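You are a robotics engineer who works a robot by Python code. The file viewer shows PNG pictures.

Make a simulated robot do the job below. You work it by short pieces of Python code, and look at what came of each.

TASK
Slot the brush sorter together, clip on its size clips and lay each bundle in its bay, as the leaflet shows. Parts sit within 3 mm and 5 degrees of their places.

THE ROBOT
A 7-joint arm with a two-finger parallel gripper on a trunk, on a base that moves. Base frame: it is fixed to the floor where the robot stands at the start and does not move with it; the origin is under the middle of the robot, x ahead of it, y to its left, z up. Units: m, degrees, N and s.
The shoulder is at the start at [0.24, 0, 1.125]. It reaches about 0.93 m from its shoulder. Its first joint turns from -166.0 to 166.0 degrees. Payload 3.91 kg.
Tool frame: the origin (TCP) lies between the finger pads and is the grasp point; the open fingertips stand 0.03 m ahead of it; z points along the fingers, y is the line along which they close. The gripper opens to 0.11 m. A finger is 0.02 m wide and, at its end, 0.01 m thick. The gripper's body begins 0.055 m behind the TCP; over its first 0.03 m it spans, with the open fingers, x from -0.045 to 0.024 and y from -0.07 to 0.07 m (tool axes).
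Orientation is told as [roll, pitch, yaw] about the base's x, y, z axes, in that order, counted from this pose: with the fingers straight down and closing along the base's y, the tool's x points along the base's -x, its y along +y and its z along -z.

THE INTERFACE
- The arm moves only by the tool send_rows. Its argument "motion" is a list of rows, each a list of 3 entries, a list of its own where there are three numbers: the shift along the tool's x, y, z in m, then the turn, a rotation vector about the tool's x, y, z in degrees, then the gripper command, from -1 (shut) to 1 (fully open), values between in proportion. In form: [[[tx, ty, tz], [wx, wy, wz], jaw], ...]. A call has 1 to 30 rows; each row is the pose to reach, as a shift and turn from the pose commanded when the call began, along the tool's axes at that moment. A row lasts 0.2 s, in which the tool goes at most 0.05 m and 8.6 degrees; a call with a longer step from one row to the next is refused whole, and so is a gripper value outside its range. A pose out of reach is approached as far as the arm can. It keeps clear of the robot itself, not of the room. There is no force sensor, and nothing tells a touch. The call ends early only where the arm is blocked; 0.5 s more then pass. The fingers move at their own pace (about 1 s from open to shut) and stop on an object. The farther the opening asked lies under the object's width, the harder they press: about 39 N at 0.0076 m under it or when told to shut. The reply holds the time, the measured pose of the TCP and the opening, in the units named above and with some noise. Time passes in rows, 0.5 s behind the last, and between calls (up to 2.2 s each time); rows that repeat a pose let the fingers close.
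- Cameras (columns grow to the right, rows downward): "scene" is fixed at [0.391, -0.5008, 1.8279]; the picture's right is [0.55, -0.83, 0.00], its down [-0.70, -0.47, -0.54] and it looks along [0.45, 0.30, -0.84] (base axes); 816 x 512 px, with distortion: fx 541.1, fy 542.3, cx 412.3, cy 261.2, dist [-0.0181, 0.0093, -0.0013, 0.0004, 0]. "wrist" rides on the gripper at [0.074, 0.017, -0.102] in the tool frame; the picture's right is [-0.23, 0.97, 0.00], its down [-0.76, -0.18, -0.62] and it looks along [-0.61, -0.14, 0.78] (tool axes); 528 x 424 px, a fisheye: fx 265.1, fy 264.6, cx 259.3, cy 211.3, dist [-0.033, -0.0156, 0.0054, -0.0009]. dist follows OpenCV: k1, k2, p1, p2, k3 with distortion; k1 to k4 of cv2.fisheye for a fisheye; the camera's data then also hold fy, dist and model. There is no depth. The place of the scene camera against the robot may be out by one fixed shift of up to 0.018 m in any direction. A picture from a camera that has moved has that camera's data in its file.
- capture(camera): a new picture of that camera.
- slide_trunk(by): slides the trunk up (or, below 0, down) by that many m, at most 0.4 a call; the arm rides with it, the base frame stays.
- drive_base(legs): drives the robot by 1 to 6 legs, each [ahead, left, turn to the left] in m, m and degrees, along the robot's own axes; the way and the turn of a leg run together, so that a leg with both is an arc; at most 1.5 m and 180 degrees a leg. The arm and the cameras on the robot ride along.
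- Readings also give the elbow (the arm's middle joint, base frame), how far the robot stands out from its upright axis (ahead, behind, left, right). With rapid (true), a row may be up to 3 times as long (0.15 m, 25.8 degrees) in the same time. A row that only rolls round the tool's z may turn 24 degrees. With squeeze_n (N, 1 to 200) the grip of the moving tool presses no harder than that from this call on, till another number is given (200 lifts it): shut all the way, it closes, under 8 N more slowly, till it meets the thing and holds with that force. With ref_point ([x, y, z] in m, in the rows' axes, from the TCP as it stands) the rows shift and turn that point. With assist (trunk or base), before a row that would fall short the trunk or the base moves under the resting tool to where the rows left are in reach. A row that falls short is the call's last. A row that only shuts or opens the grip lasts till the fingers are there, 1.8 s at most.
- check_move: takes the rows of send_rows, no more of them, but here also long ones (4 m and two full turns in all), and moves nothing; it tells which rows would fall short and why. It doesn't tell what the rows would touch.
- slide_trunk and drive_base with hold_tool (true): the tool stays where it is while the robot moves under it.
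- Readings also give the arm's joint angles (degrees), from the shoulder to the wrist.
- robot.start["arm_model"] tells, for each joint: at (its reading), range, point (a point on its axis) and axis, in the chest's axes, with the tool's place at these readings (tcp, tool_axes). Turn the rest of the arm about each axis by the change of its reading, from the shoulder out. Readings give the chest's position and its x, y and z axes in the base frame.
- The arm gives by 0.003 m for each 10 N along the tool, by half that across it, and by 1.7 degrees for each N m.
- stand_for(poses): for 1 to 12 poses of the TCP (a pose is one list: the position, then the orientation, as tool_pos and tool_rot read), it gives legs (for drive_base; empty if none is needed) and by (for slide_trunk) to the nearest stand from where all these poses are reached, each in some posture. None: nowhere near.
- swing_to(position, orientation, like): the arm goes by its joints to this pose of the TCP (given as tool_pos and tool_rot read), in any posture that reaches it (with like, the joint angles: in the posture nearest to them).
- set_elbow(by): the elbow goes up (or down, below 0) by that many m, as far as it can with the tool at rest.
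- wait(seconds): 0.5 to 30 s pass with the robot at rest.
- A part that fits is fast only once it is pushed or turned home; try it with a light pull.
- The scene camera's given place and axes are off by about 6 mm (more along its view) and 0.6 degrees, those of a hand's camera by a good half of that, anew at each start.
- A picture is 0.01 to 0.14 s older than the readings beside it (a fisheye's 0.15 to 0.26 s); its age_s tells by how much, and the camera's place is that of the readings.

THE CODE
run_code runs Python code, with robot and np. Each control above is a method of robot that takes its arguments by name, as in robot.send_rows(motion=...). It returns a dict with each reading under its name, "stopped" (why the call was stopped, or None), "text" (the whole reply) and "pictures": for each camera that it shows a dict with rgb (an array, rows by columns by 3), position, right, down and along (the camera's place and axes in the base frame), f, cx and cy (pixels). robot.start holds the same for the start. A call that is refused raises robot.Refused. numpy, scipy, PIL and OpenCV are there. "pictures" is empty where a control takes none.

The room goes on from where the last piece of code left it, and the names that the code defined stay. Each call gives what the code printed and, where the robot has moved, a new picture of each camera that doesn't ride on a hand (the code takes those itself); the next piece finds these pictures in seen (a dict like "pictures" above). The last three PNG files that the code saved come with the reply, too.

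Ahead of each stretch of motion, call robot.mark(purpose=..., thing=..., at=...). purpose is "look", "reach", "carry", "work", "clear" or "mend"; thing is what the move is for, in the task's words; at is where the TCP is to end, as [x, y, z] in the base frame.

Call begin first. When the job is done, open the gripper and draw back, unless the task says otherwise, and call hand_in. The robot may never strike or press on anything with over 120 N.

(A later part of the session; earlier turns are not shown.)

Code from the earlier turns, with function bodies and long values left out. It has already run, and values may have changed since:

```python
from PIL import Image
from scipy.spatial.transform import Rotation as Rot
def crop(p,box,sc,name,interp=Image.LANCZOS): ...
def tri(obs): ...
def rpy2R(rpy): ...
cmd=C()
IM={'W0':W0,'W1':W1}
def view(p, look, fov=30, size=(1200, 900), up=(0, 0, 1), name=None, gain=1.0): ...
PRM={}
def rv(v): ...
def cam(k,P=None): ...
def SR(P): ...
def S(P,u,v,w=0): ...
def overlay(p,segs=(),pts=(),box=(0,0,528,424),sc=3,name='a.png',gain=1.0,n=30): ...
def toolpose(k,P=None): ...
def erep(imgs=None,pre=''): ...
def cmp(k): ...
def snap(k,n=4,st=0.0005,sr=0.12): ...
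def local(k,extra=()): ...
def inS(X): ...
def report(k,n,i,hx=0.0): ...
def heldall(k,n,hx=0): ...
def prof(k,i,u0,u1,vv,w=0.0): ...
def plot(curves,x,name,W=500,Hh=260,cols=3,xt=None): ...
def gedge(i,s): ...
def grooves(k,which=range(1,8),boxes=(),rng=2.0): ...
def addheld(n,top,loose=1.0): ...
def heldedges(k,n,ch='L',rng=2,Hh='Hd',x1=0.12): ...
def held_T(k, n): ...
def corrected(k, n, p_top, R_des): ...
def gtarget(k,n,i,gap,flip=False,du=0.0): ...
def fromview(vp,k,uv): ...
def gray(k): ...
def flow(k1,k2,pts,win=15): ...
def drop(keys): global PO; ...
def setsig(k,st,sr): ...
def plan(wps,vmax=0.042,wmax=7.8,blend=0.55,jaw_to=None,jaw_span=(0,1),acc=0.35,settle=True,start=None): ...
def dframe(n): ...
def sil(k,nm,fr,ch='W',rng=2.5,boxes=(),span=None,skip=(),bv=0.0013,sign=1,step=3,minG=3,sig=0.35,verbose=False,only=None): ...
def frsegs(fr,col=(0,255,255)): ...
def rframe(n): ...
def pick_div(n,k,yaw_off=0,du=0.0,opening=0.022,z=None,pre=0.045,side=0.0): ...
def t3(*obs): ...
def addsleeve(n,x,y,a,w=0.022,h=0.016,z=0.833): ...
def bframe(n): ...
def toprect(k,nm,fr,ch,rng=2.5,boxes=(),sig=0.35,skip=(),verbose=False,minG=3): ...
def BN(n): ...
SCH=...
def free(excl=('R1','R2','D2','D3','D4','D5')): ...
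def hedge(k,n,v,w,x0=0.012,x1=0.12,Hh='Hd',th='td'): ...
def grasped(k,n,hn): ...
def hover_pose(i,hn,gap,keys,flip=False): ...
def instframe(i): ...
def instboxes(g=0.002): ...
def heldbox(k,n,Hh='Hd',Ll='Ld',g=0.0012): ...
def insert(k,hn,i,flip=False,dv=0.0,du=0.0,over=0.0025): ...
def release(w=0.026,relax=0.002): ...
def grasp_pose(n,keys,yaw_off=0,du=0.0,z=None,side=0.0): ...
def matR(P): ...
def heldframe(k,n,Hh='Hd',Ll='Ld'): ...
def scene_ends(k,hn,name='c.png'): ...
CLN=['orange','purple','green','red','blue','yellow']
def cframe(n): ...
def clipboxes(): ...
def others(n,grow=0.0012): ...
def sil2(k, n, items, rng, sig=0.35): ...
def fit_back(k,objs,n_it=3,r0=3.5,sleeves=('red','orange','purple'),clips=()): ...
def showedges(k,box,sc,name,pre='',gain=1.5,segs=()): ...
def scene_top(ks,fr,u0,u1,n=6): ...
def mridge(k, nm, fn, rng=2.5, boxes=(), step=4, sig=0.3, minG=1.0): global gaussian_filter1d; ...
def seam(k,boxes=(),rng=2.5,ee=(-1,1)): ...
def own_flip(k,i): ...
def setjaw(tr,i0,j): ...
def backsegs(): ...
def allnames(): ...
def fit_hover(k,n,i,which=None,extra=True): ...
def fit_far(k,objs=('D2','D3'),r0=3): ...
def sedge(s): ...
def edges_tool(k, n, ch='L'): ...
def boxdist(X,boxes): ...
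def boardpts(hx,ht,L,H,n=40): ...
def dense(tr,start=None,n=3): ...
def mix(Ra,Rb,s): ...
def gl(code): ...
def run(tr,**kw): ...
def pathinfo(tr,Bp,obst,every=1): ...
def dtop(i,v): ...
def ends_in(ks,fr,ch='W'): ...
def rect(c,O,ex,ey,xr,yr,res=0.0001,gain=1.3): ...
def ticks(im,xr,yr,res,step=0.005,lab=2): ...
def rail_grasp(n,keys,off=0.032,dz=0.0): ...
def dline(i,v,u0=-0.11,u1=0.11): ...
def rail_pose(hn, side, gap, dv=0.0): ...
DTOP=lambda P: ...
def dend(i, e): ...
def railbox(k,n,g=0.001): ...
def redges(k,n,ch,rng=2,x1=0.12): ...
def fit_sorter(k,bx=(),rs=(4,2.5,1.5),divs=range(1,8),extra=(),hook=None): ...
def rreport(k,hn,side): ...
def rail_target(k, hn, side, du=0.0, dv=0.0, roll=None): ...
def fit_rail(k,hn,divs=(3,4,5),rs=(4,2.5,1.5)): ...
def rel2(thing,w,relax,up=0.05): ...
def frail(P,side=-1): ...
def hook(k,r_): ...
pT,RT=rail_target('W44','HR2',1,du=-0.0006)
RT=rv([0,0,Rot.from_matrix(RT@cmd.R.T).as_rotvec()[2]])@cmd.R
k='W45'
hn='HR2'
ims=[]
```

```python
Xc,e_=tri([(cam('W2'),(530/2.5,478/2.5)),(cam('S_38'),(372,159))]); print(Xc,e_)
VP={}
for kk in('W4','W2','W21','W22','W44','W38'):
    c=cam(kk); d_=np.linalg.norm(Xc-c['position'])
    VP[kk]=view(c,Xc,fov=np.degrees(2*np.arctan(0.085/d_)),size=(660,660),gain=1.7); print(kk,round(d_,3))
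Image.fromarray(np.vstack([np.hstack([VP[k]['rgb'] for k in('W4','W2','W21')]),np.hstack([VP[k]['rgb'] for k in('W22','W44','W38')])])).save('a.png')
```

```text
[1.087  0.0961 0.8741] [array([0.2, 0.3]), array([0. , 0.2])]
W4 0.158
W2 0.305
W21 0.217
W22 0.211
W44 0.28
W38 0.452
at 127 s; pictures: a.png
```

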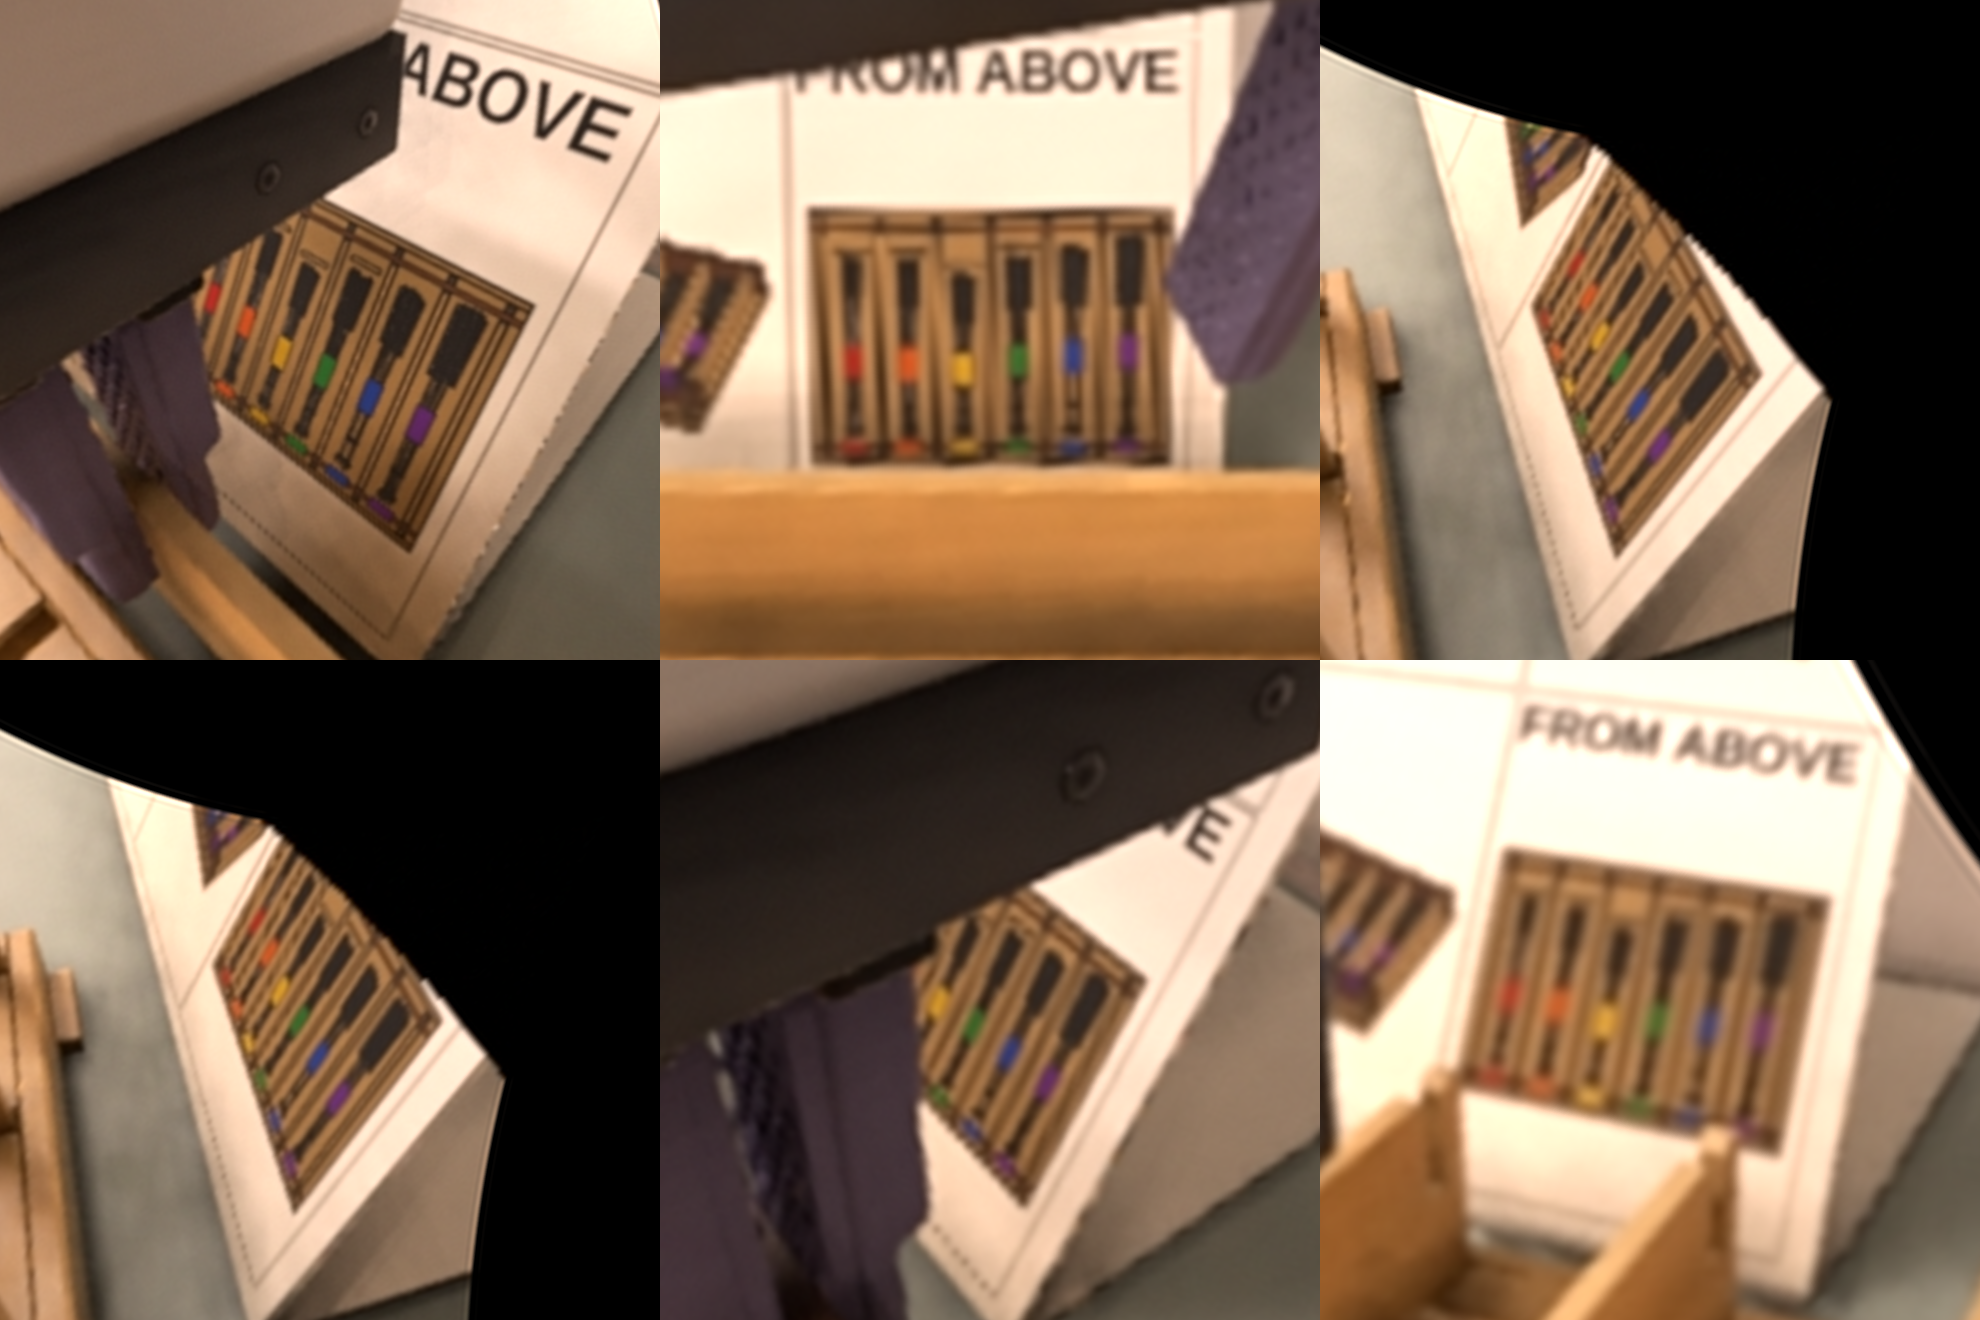

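```python
cor={'TL':[('W2',(150,208)),('W38',(185,188))],'TR':[('W2',(513,210)),('W4',(535,305)),('W21',(441,374)),('W38',(512,239))],'BR':[('W2',(511,466)),('W4',(411,551)),('W21',(297,556)),('W38',(459,495))],'BL':[('W2',(152,465)),('W21',(213,302)),('W38',(140,430))]}
C3={}
for n,ob in cor.items():
    C3[n],e_=tri([(VP[k],uv) for k,uv in ob]); print(n,C3[n].round(4),e_)
ey_=(C3['TR']-C3['BR']); ex_=(C3['BR']-C3['BL']); print(np.linalg.norm(ex_),np.linalg.norm(ey_),np.linalg.norm(ex_)/np.linalg.norm(ey_),0.42/0.298)
Oc=(C3['BL']+C3['TR'])/2
ims=[]
for kk in('W4','W3','W2','W21'):
    xr=(-0.22,0.22); yr=(-0.16,0.16)
    im=rect(cam(kk),Oc,ex_/0.42,ey_/0.298,xr,yr,0.00045,gain=1.9 if kk in('W4','W3') else 1.5); ims.append(ticks(im,xr,yr,0.00045,0.01,2))
Image.fromarray(np.vstack([np.hstack(ims[:2]),np.hstack(ims[2:])])).save('a.png')
```

```text
TL [1.0975 0.1408 0.9042] [array([-1.5,  3.6]), array([ 2.1, -3. ])]
TR [1.094  0.0505 0.9043] [array([-0.4,  1.8]), array([-2.5,  3.1]), array([ 1.8, -0.6]), array([ 1.3, -3.6])]
BR [1.0621 0.0516 0.8485] [array([-3.1, -0.5]), array([-1.9,  1.5]), array([-0.1,  1.2]), array([ 3.3, -1.3])]
BL [1.0659 0.1422 0.8475] [array([0.9, 1.5]), array([1.2, 2.5]), array([-2.8, -3.7])]
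0.0906415207600023 0.06433867979245014 1.408818475175468 1.4093959731543624
at 127 s; pictures: a.png
```

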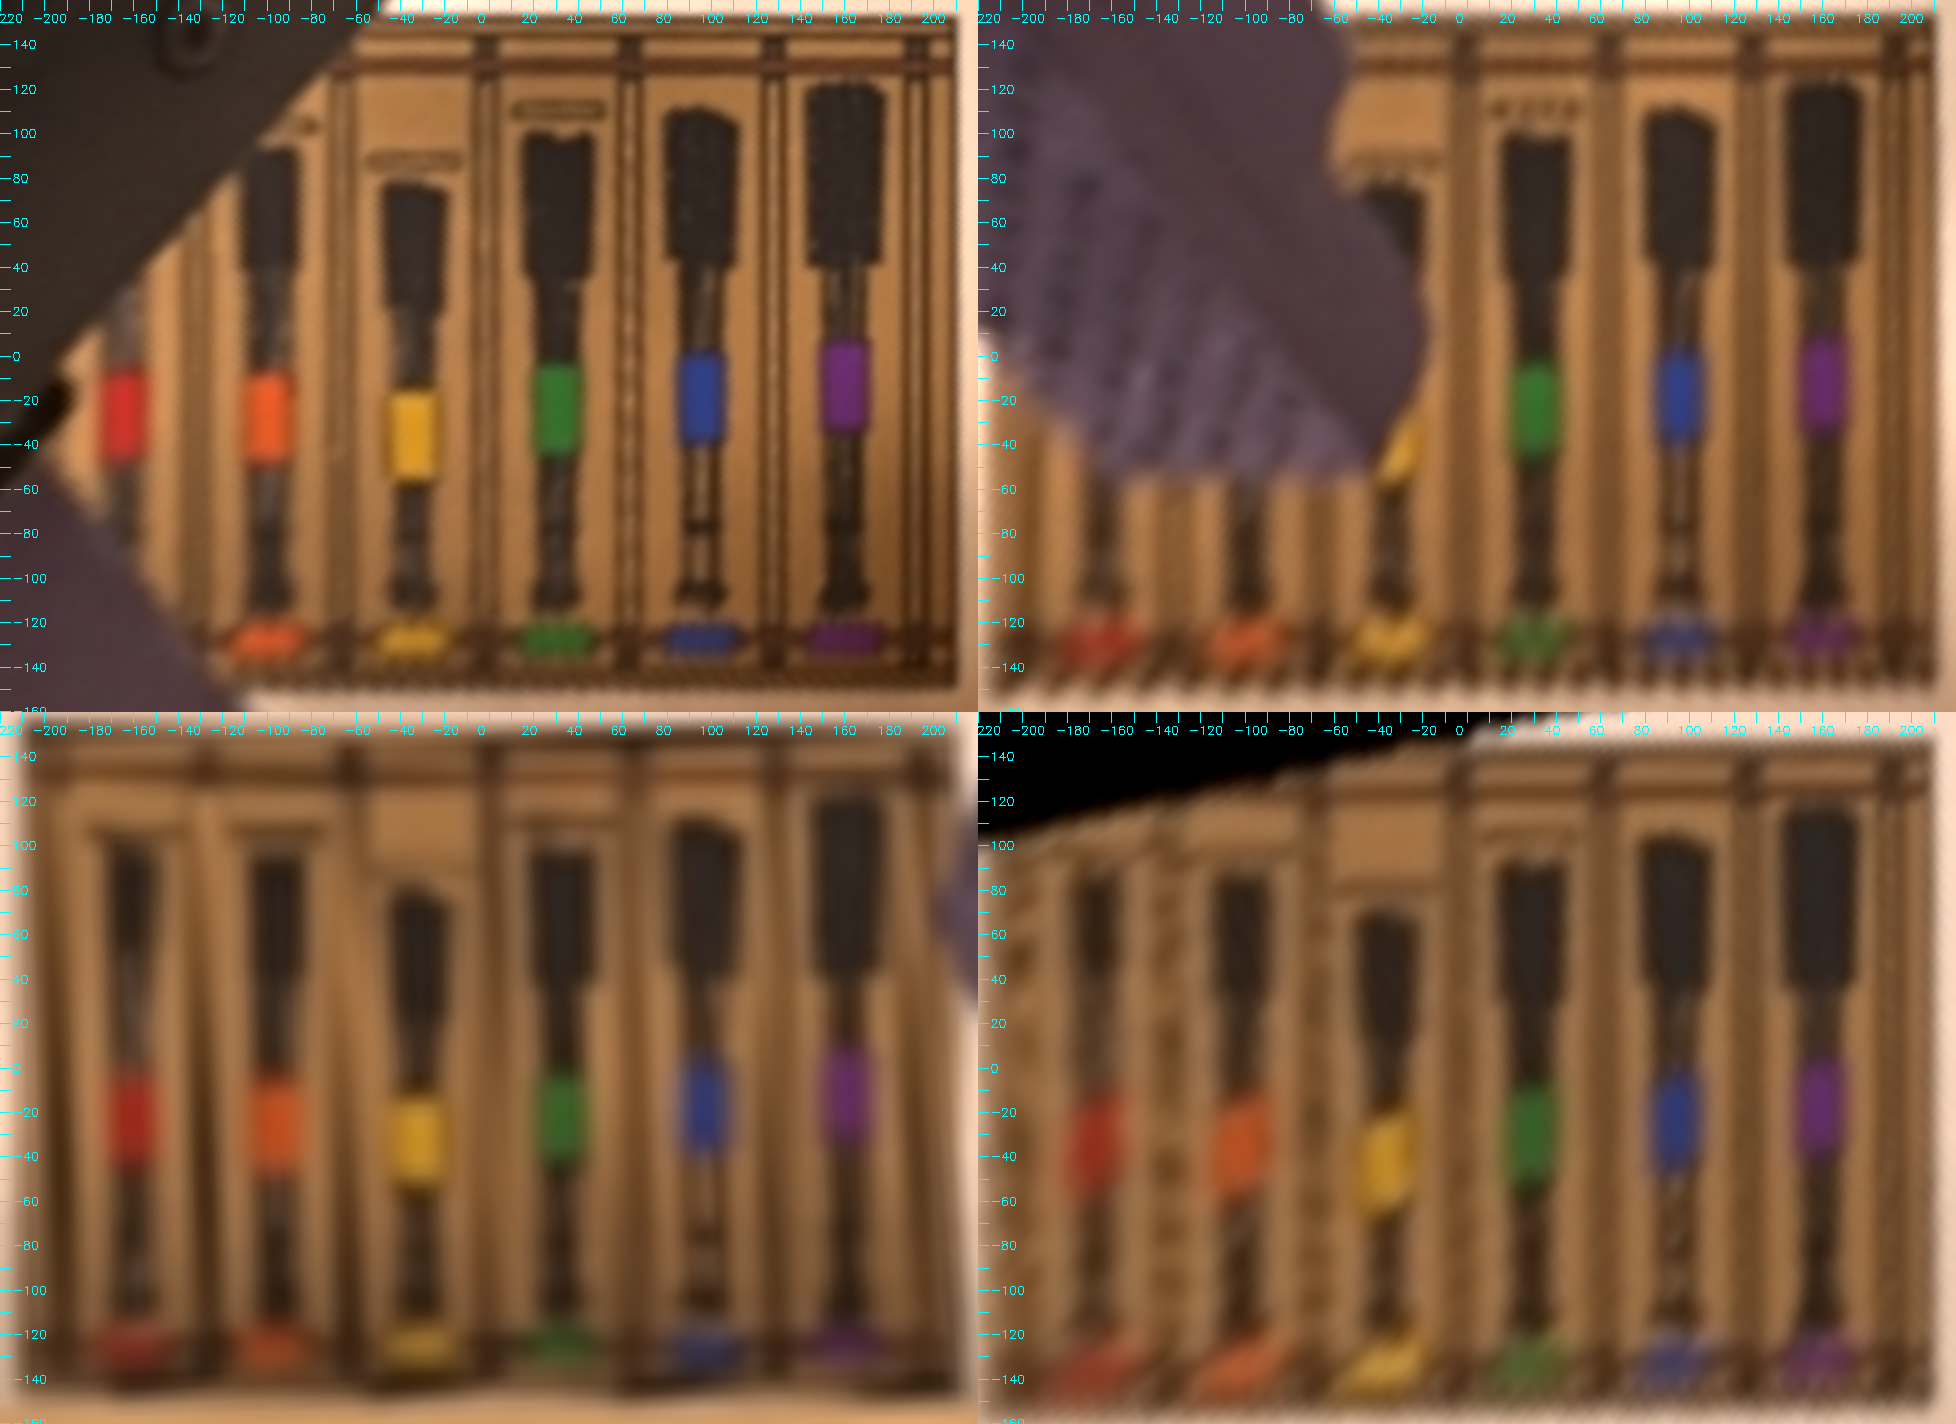

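```python
ims=[]
for kk,n in(('W43','purple'),('W43','green'),('W31','red'),('W27','red')):
    c=cam(kk); c_,Rr,h_=cframe(n)(PRM); top=c_+[0,0,h_[2]]
    xr=(-0.025,0.025); yr=(-0.04,0.005)
    a=ticks(rect(c,top-Rr[:,1]*h_[1],Rr[:,0],Rr[:,2],xr,yr,0.0001,gain=2.6),xr,yr,0.0001,0.002,5)
    e=np.sign((c['position']-c_)@Rr[:,0])
    xr=(-0.02,0.02)
    b=ticks(rect(c,top+e*Rr[:,0]*h_[0],Rr[:,1],Rr[:,2],xr,yr,0.0001,gain=2.6),xr,yr,0.0001,0.002,5)
    ims.append(np.hstack([a,b]))
Image.fromarray(np.vstack([np.hstack(ims[:2]),np.hstack(ims[2:])])).save('a.png')
ims=[]
for kk,n in(('W36','purple'),('W35','purple'),('W24','purple'),('W23','purple'),('W20','red'),('W19','red')):
    c=cam(kk); c_,Rr,h_=cframe(n)(PRM); top=c_+[0,0,h_[2]]; e=np.sign((c['position']-c_)@Rr[:,0]); xr=(-0.02,0.02); yr=(-0.04,0.005)
    ims.append(ticks(rect(c,top+e*Rr[:,0]*h_[0],Rr[:,1],Rr[:,2],xr,yr,0.0001,gain=2.6),xr,yr,0.0001,0.002,5))
Image.fromarray(np.vstack([np.hstack(ims[:3]),np.hstack(ims[3:])])).save('b.png')
```

```text
at 127 s; pictures: a.png, b.png
```

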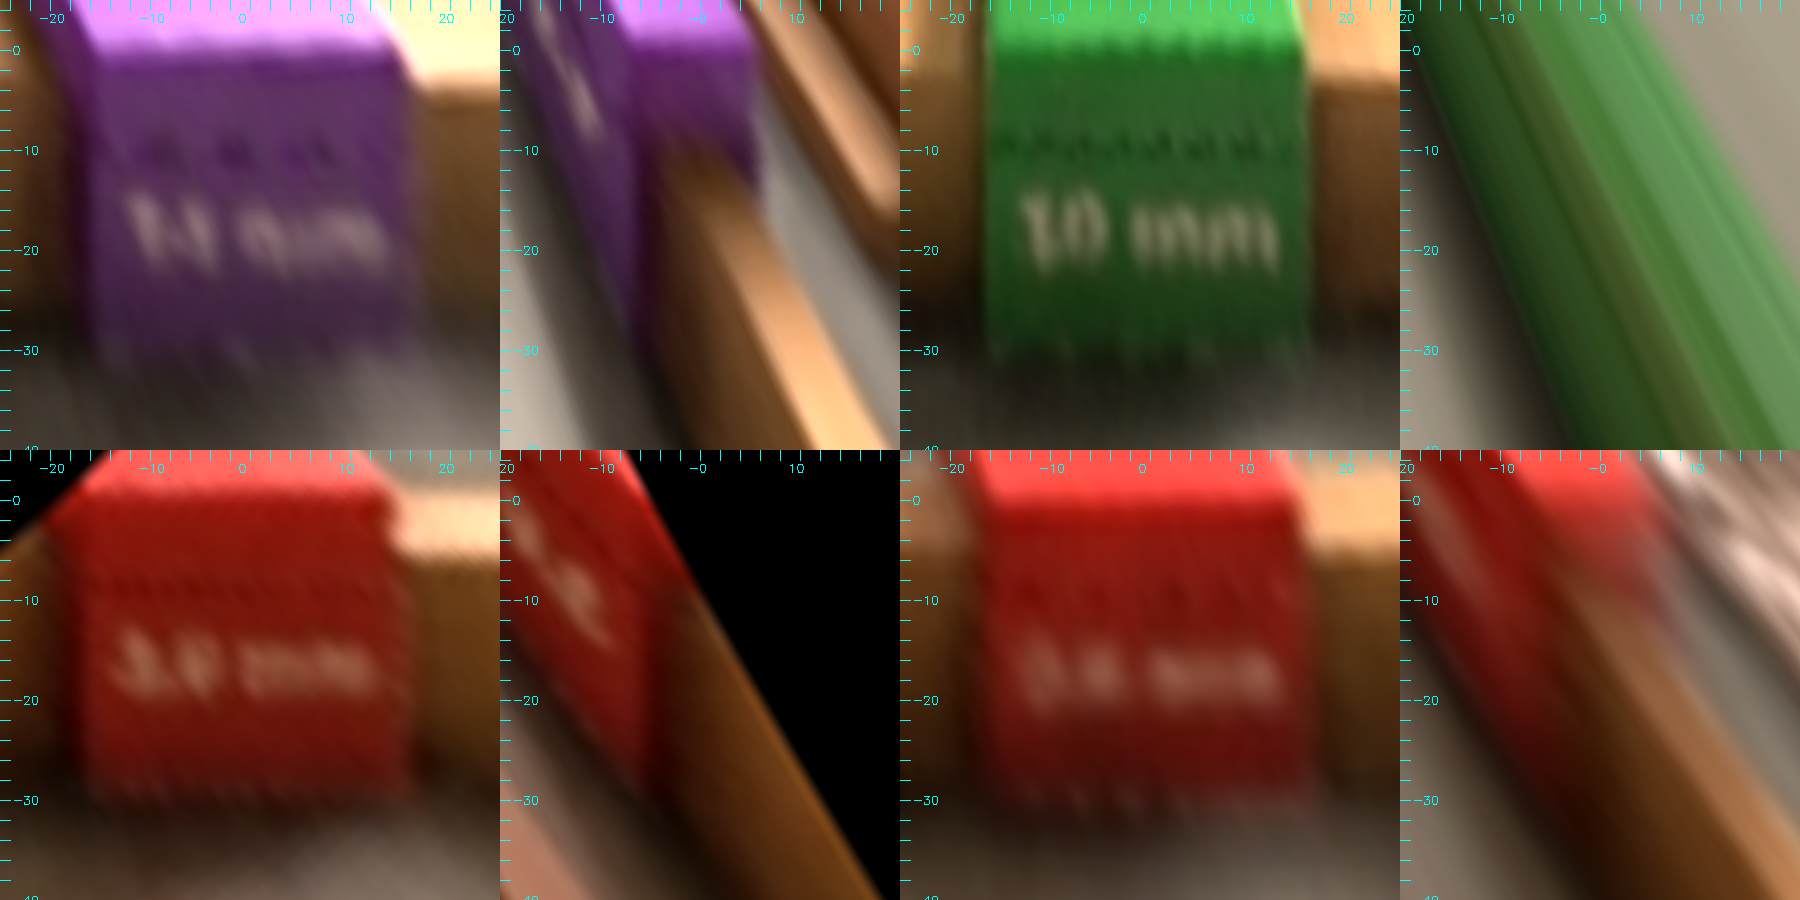

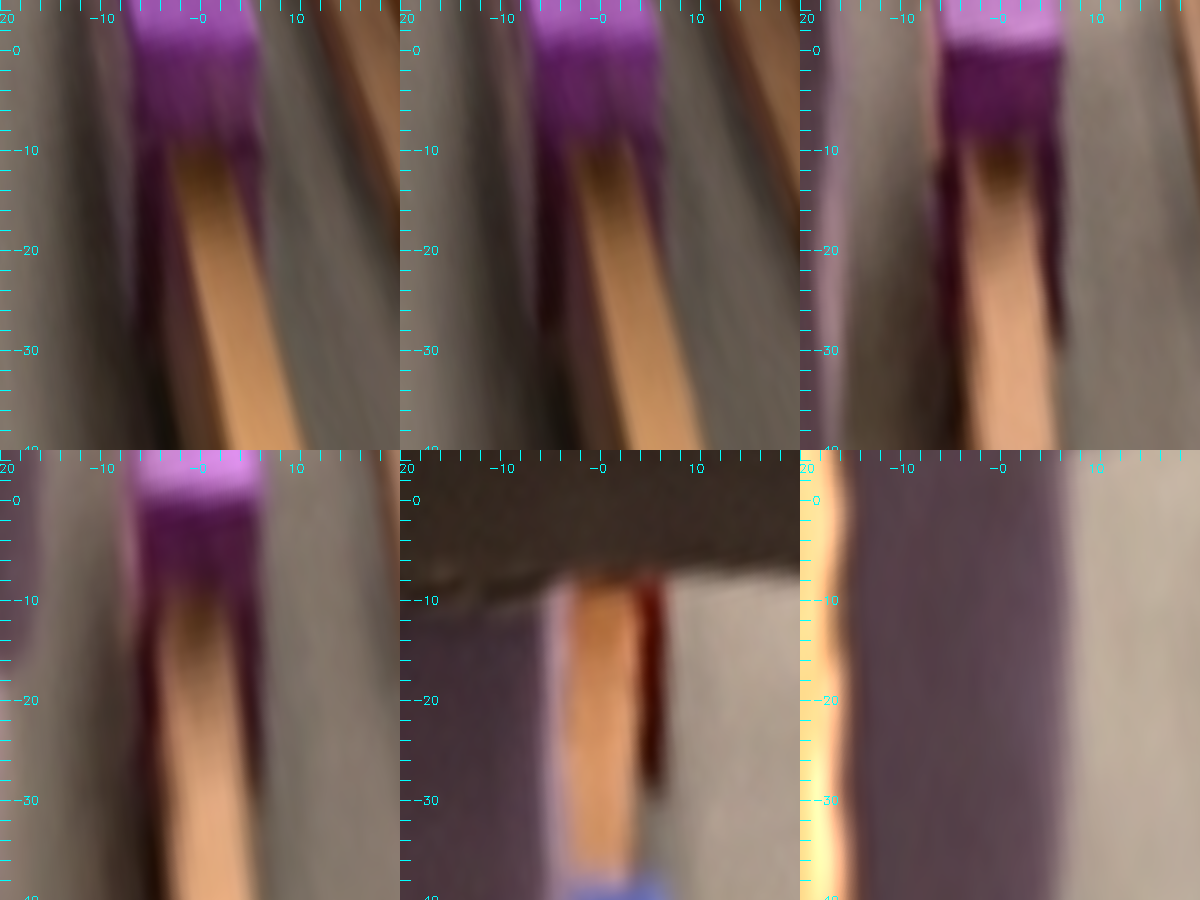

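```python
CG=0.015   # TCP above the clip's top
def clip_grasp(n):
    return np.array([PRM['C'+n+'_x'],PRM['C'+n+'_y'],PRM['cz']+CG])+[-0.0006,0.0008,0.001],rpy2R([0,0,88.15])
gp,gR=clip_grasp('red')
rel=rel2('back rail',0.026,0.004)
pa=rel[-1][0]; Ra=cmd.R.copy()
tr=plan([(pa+[0,0,0.058],Ra),(pa+[0.01,-0.05,0.062],Ra),(np.array([1.018,-0.26,0.95]),gR),(gp+[0,0.004,0.05],gR),(gp,gR,0.022)],start=rel[-1])
FP=np.array([[x,y,z] for x in(-0.01,0.01) for y in(-0.024,-0.013,0.013,0.024) for z in(0.03,0.0)])
def railsb(): return [frail(PRM,-1),frail(PRM,1)]
pathinfo(tr,FP,instboxes(0)+railsb())
run(rel)
robot.mark(purpose='reach',thing='red size clip',at=[float(x) for x in gp])
run(tr)
snap('W46',4,0.0012,0.2)
overlay(cam('W46'),backsegs(),sc=2.5,name='a.png',gain=1.3)
```

```text
[0.986 0.012 0.906] [ 0.  0. 88.] j -0.53 min d 0.01 8 umax 0.153 xmin 0.961 y 0.001 0.022 zmin 0.876
[0.986 0.009 0.931] [ 0.  0. 88.] j -0.53 min d 0.012 8 umax 0.153 xmin 0.962 y -0.002 0.02 zmin 0.901
[ 0.99  -0.012  0.95 ] [ 0.  0. 88.] j -0.53 min d 0.026 3 umax 0.158 xmin 0.966 y -0.023 -0.001 zmin 0.92
[ 0.996 -0.048  0.954] [ 0.  0. 88.] j -0.53 min d 0.03 8 umax 0.165 xmin 0.972 y -0.059 -0.037 zmin 0.924
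[ 1.    -0.087  0.954] [ 0.  0. 88.] j -0.53 min d 0.03 4 umax 0.171 xmin 0.976 y -0.098 -0.076 zmin 0.924
[ 1.004 -0.126  0.953] [ 0.  0. 88.] j -0.53 min d 0.029 8 umax 0.176 xmin 0.98 y -0.136 -0.115 zmin 0.923
[ 1.008 -0.164  0.952] [ 0.  0. 88.] j -0.53 min d 0.028 5 umax 0.181 xmin 0.984 y -0.175 -0.154 zmin 0.922
[ 1.012 -0.203  0.951] [ 0.  0. 88.] j -0.53 min d 0.027 6 umax 0.186 xmin 0.988 y -0.214 -0.193 zmin 0.921
[ 1.016 -0.242  0.949] [ 0.  0. 88.] j -0.53 min d 0.028 8 umax 0.192 xmin 0.992 y -0.253 -0.231 zmin 0.919
[ 1.02  -0.279  0.941] [ 0.  0. 88.] j -0.53 min d 0.045 8 umax 0.197 xmin 0.996 y -0.29 -0.268 zmin 0.911
[ 1.024 -0.313  0.926] [ 0.  0. 88.] j -0.53 min d 0.076 8 umax 0.202 xmin 1.0 y -0.324 -0.303 zmin 0.896
[ 1.027 -0.335  0.908] [ 0.  0. 88.] j -0.53 min d 0.097 8 umax 0.205 xmin 1.002 y -0.346 -0.324 zmin 0.878
[ 1.027 -0.34   0.888] [ 0.  0. 88.] j -0.53 min d 0.102 8 umax 0.206 xmin 1.003 y -0.351 -0.329 zmin 0.858
[ 1.027 -0.341  0.874] [ 0.  0. 88.] j -0.53 min d 0.103 8 umax 0.206 xmin 1.003 y -0.352 -0.331 zmin 0.844
[ 1.027 -0.342  0.867] [ 0.  0. 88.] j -0.53 min d 0.104 8 umax 0.206 xmin 1.003 y -0.353 -0.331 zmin 0.837
[ 1.027 -0.342  0.866] [ 0.  0. 88.] j -0.53 min d 0.104 8 umax 0.206 xmin 1.003 y -0.353 -0.331 zmin 0.836
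[ 1.027 -0.342  0.866] [ 0.  0. 88.] j -0.53 min d 0.104 8 umax 0.206 xmin 1.003 y -0.353 -0.331 zmin 0.836
t 127.8 stop None pos [0.9856, 0.012, 0.8926] rot [-0.2, 0.1, 88.2] w 0.026 q [-58.5, 88.7, 92.4, 85.3, 91.2, 87.3, 65.3] base [0.1931, -0.1476, 0.4] chest z 1.125
   rows 2 err mm [ 0.1  0.2 -0. ] deg [-0.2   0.1  -0.03]
t 131.4 stop None pos [1.0273, -0.3428, 0.8671] rot [-0.2, 0.1, 88.2] w 0.026 q [-17.0, 88.2, 94.7, 70.8, 90.3, 84.7, 38.3] base [0.1931, -0.1476, 0.4] chest z 1.1168
   rows 17 err mm [ 0.1 -0.7  1.4] deg [-0.2   0.1   0.05]
at 131 s; pictures: scene, a.png
```

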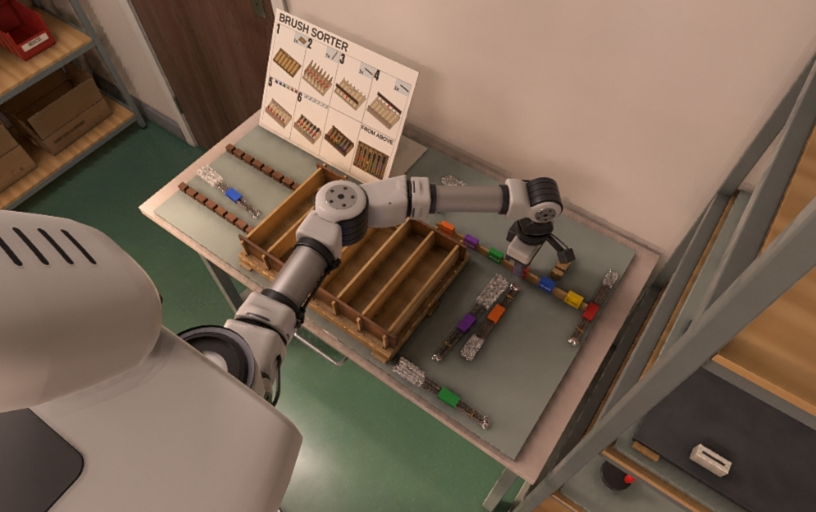

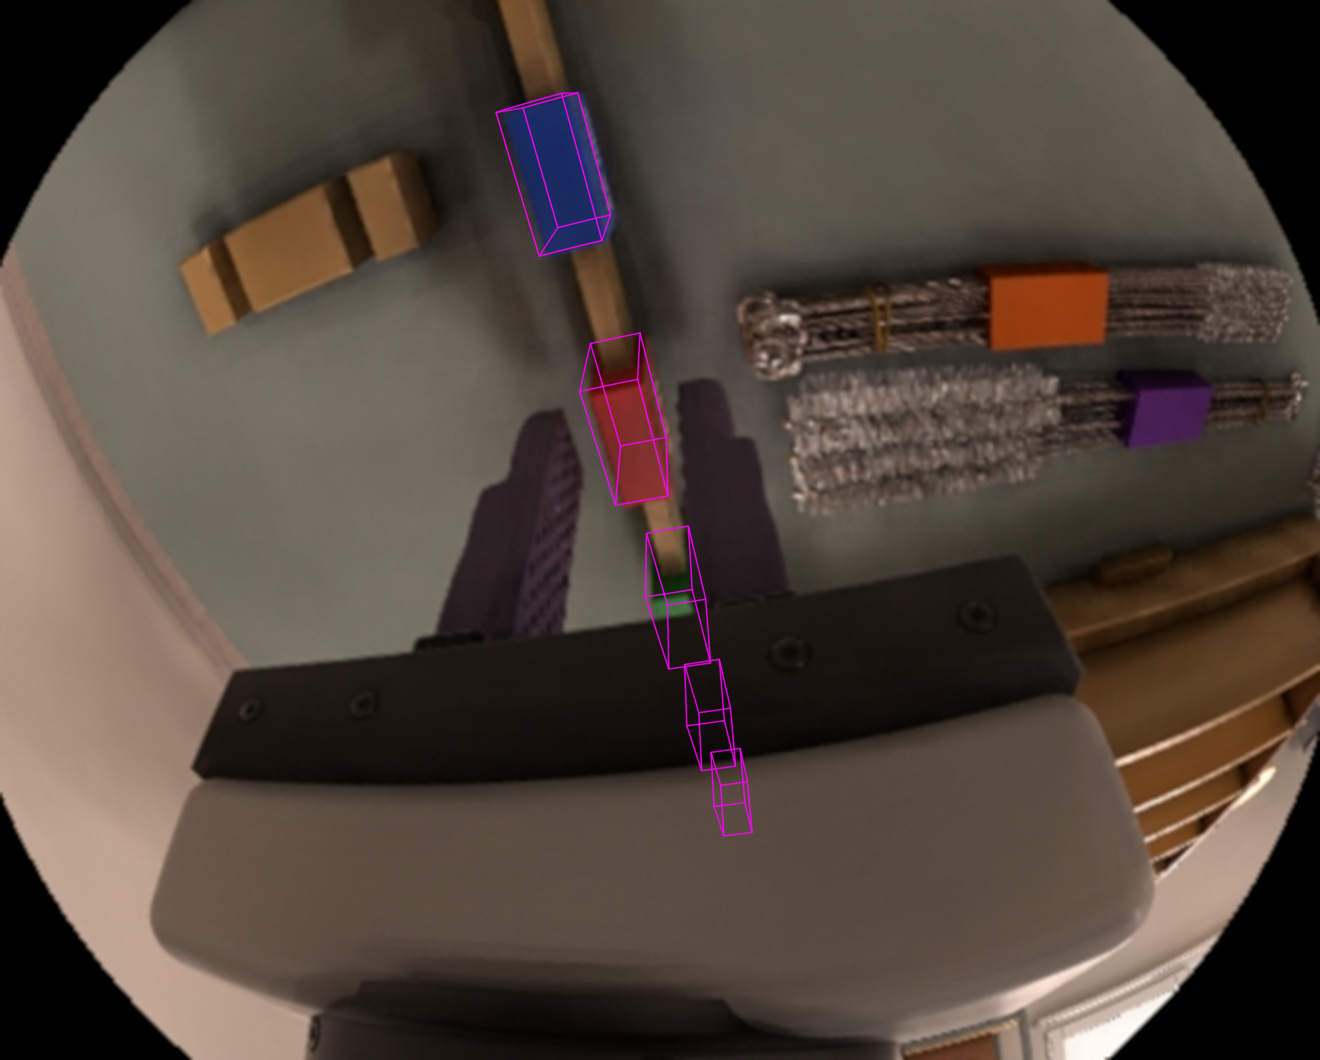

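```python
CLEFT=list(CLN)
def fit_clips(k,rs=(4,2,1.5),skip=(),sleeves=('orange',)):
    for r_ in rs:
        for n in CLEFT:
            if n not in skip: toprect(k,'C'+n,cframe(n),SCH[n],r_,sig=0.4)
        for n in sleeves: toprect(k,n,bframe(n),SCH[n],r_,sig=0.5)
        local(k)
    cmp(k)
def clip_in_tool(k,n):
    t_,R_=toolpose(k); return R_.T@(np.array([PRM['C'+n+'_x'],PRM['C'+n+'_y'],PRM['cz']])-t_)
fit_clips('W46'); erep(['W46']); print(clip_in_tool('W46','red')*1000)
robot.mark(purpose='reach',thing='red size clip',at=[float(x) for x in cmd.p])
run([(cmd.p,cmd.R,-1)])
snap('W47',4,0.0012,0.2); fit_clips('W47'); erep(['W47']); print(clip_in_tool('W47','red')*1000)
showedges('W47',(170,60,330,260),6,'a.png',gain=1.8)
```

```text
W46 fit [ 1.029  -0.3429  0.8657] [-0.06  0.11 88.34] | read [-1.7  0.1  1.4] [ 0.01 -0.14 -0.14] | cmd [-1.8  0.8  0. ] [ 0.11  0.06 -0.19]
W46/Cgreen:tv-1 n2 0.27±0.03 | W46/Cred:tu-1 n26 -0.42±0.09 | W46/Cred:tu+1 n16 0.43±0.45 | W46/Cred:tv-1 n9 0.07±0.20 | W46/Cred:tv+1 n8 -0.11±0.11 | W46/Cblue:tu-1 n33 0.51±0.18 | W46/Cblue:tu+1 n33 -0.62±0.18 | W46/Cblue:tv-1 n10 -0.16±0.08 | W46/Cblue:tv+1 n10 0.04±0.06 | W46/orange:tu-1 n26 -0.08±0.19 | W46/orange:tu+1 n27 0.09±0.11 | W46/orange:tv-1 n15 -0.31±0.07 | W46/orange:tv+1 n14 0.04±0.08 | 
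[-0.0221  1.2144 15.9945]
t 132.2 stop None pos [1.0271, -0.3429, 0.8671] rot [-0.2, 0.1, 88.2] w 0.0117 q [-17.0, 88.2, 94.7, 70.8, 90.3, 84.8, 38.3] base [0.1931, -0.1476, 0.4] chest z 1.1168
   rows 1 err mm [-0.1 -0.8  1.4] deg [-0.2   0.1   0.05]
W47 fit [ 1.0281 -0.3432  0.8649] [-0.06  0.07 88.44] | read [-1.   0.3  2.2] [-0.04 -0.14 -0.24] | cmd [-1.   1.2  0.7] [ 0.07  0.05 -0.29]
W47/Cred:tu-1 n2 0.43±0.17 | W47/Cred:tu+1 n2 1.13±0.05 | W47/Cred:tv-1 n6 0.01±0.21 | W47/Cblue:tu-1 n34 0.28±0.21 | W47/Cblue:tu+1 n33 -0.74±0.23 | W47/Cblue:tv-1 n10 -0.06±0.13 | W47/Cblue:tv+1 n10 0.16±0.10 | W47/orange:tu-1 n26 -0.26±0.15 | W47/orange:tu+1 n27 -0.08±0.13 | W47/orange:tv-1 n15 -0.21±0.15 | W47/orange:tv+1 n14 0.12±0.06 | 
[-0.3723  0.3997 15.2665]
at 132 s; pictures: scene, a.png
```

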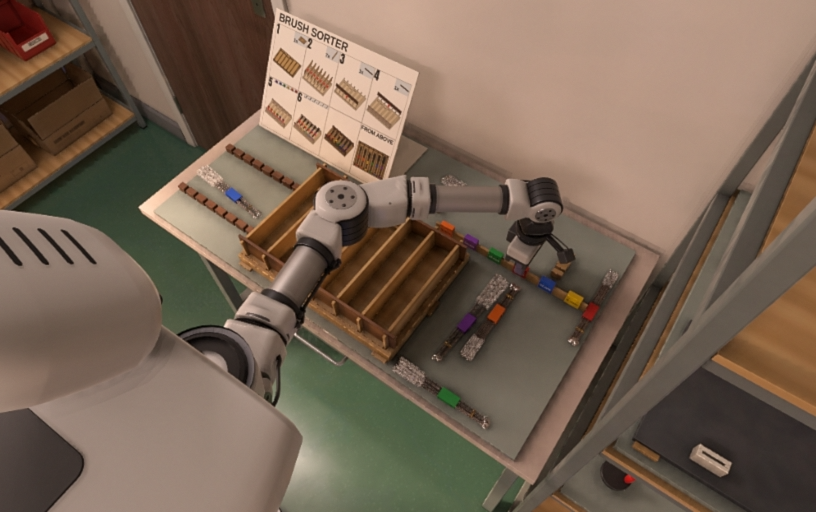

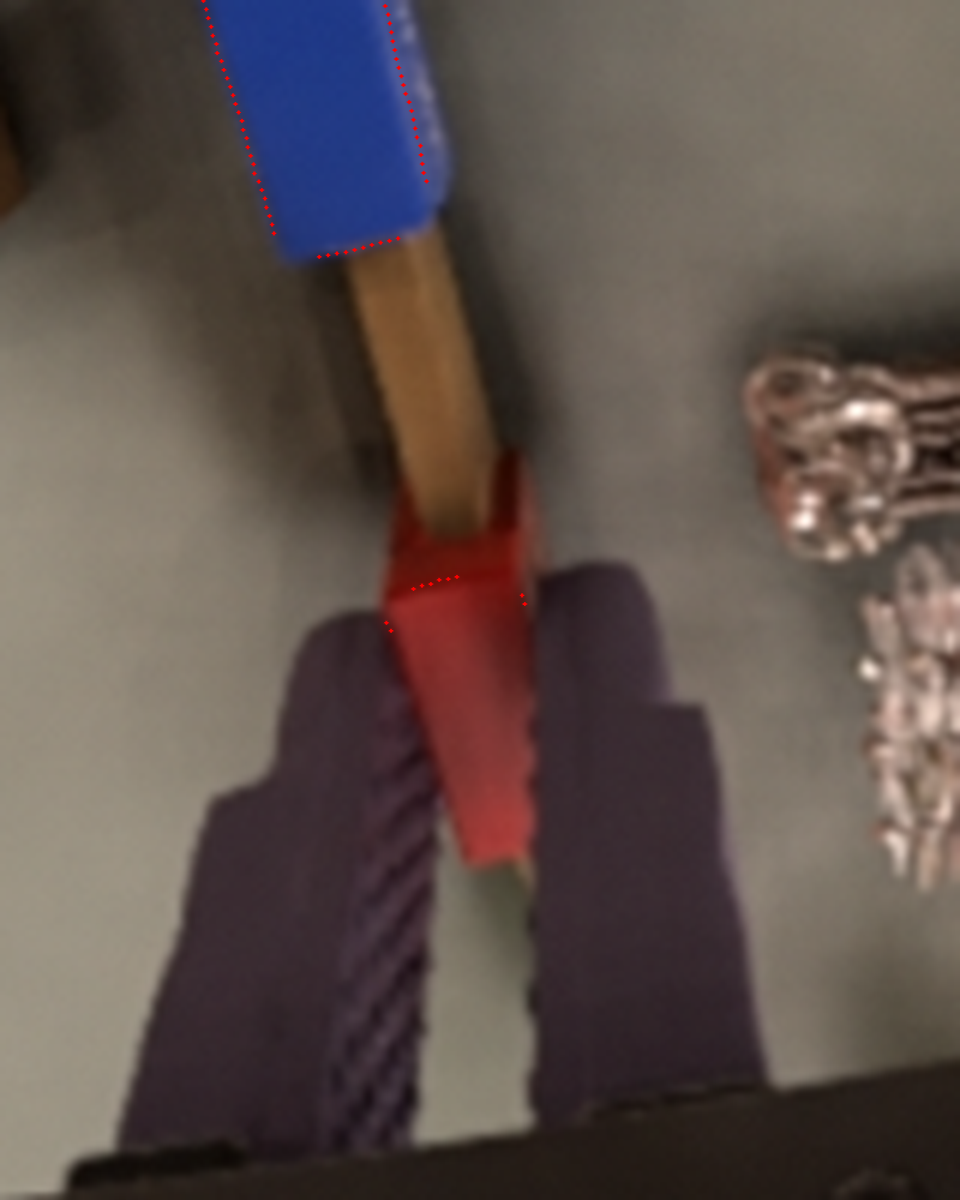

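```python
BAY=['red','orange','yellow','green','blue','purple']
def bayv(n): return (2.5-BAY.index(n))*PRM['P']
RTOP=0.0514; FU=-0.1285; CH_=0.030
def clip_hover(n,loc,gap,off):
    R=SR(PRM)@rpy2R([0,0,90]); top=S(PRM,FU,bayv(n),RTOP+gap+CH_)
    return top-R@[loc[0],0,loc[2]]+off
def clip_pts(loc): return np.array([[loc[0]+x,y,loc[2]+z] for x in(-0.016,0,0.016) for y in(-0.0065,0.0065) for z in(0,0.03)])
def clip_carry(n,loc,pH,RH):
    pa=cmd.p.copy(); Ra=cmd.R.copy(); d=pH-pa; d[2]=0; L=np.linalg.norm(d); d/=L
    Z_=0.968; a_=pa+d*0.045; a_[2]=Z_-0.004; b_=pH-d*0.015; b_[2]=Z_
    return plan([(pa+[0,0,0.03],Ra,0.022),(pa+d*0.004+[0,0,0.07],Ra),(a_,RH),(b_,RH),(pH,RH,0.018)])
loc=np.array([-0.0002,0,0.0156]); CL={'red':loc}; CLEFT.remove('red')
pH=clip_hover('red',loc,0.0035,np.array([-0.0004,0.0007,0.0])); RH=rpy2R([0,0,87.95])
tr=clip_carry('red',loc,pH,RH)
pathinfo(tr,clip_pts(loc),instboxes(0)+railsb())
print(min(boxdist(p+clip_pts(loc)@R.T,instboxes(0)+railsb()).min() for p,R,j in dense(tr)))
robot.mark(purpose='carry',thing='red size clip',at=[float(x) for x in pH])
run(tr)
snap('W48',6,0.0012,0.2)
overlay(cam('W48'),frsegs(frail,(255,255,0))+sum([frsegs(instframe(i)) for i in range(1,4)],[]),sc=2.5,name='a.png',gain=1.3)
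```

```text
[ 1.027 -0.342  0.873] [ 0.  0. 88.] j -1.00 min d 0.104 8 umax 0.188 xmin 1.02 y -0.358 -0.326 zmin 0.828
[ 1.027 -0.342  0.889] [ 0.  0. 88.] j -1.00 min d 0.104 8 umax 0.188 xmin 1.02 y -0.358 -0.325 zmin 0.844
[ 1.024 -0.338  0.92 ] [ 0.  0. 88.] j -1.00 min d 0.099 8 umax 0.186 xmin 1.017 y -0.354 -0.321 zmin 0.874
[ 1.014 -0.32   0.948] [ 0.  0. 88.] j -1.00 min d 0.079 8 umax 0.174 xmin 1.007 y -0.336 -0.303 zmin 0.903
[ 0.996 -0.29   0.962] [ 0.  0. 88.] j -1.00 min d 0.05 8 umax 0.155 xmin 0.989 y -0.306 -0.274 zmin 0.916
[ 0.976 -0.256  0.964] [ 0.  0. 88.] j -1.00 min d 0.027 8 umax 0.134 xmin 0.969 y -0.272 -0.24 zmin 0.919
[ 0.955 -0.222  0.965] [ 0.  0. 88.] j -1.00 min d 0.025 6 umax 0.112 xmin 0.948 y -0.238 -0.205 zmin 0.919
[ 0.935 -0.187  0.965] [ 0.  0. 88.] j -1.00 min d 0.025 6 umax 0.091 xmin 0.927 y -0.203 -0.171 zmin 0.919
[ 0.914 -0.153  0.965] [ 0.  0. 88.] j -1.00 min d 0.026 5 umax 0.069 xmin 0.907 y -0.169 -0.137 zmin 0.92
[ 0.893 -0.119  0.966] [ 0.  0. 88.] j -1.00 min d 0.027 5 umax 0.047 xmin 0.886 y -0.135 -0.102 zmin 0.92
[ 0.873 -0.084  0.966] [ 0.  0. 88.] j -1.00 min d 0.026 4 umax 0.025 xmin 0.866 y -0.1 -0.068 zmin 0.92
[ 0.852 -0.05   0.966] [ 0.  0. 88.] j -1.00 min d 0.028 4 umax 0.004 xmin 0.845 y -0.066 -0.034 zmin 0.921
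[ 0.832 -0.016  0.967] [ 0.  0. 88.] j -1.00 min d 0.027 3 umax -0.018 xmin 0.824 y -0.032 0.001 zmin 0.921
[0.811 0.019 0.967] [ 0.  0. 88.] j -1.00 min d 0.029 2 umax -0.04 xmin 0.804 y 0.003 0.035 zmin 0.921
[0.79  0.053 0.967] [ 0.  0. 88.] j -1.00 min d 0.027 2 umax -0.062 xmin 0.783 y 0.037 0.07 zmin 0.922
[0.77  0.087 0.968] [ 0.  0. 88.] j -1.00 min d 0.029 1 umax -0.083 xmin 0.763 y 0.071 0.104 zmin 0.922
[0.75  0.12  0.967] [ 0.  0. 88.] j -1.00 min d 0.027 1 umax -0.104 xmin 0.743 y 0.104 0.136 zmin 0.921
[0.739 0.14  0.959] [ 0.  0. 88.] j -1.00 min d 0.019 1 umax -0.116 xmin 0.732 y 0.124 0.156 zmin 0.913
[0.735 0.146 0.949] [ 0.  0. 88.] j -1.00 min d 0.01 7 umax -0.12 xmin 0.728 y 0.13 0.162 zmin 0.904
[0.733 0.149 0.944] [ 0.  0. 88.] j -1.00 min d 0.006 7 umax -0.122 xmin 0.726 y 0.133 0.165 zmin 0.898
[0.733 0.149 0.943] [ 0.  0. 88.] j -1.00 min d 0.005 7 umax -0.122 xmin 0.726 y 0.133 0.166 zmin 0.898
[0.733 0.149 0.943] [ 0.  0. 88.] j -1.00 min d 0.005 7 umax -0.122 xmin 0.726 y 0.133 0.166 zmin 0.898
0.004721691178533535
t 136.8 stop None pos [0.7338, 0.1486, 0.9418] rot [-0.1, 0.1, 88.2] w 0.0117 q [-103.8, 91.8, 85.8, 119.1, 86.3, 92.8, 76.7] base [0.1931, -0.1476, 0.4] chest z 1.1132
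   rows 22 err mm [ 1.1 -0.7 -1.3] deg [-0.1   0.1   0.25]
at 137 s; pictures: scene, a.png
```

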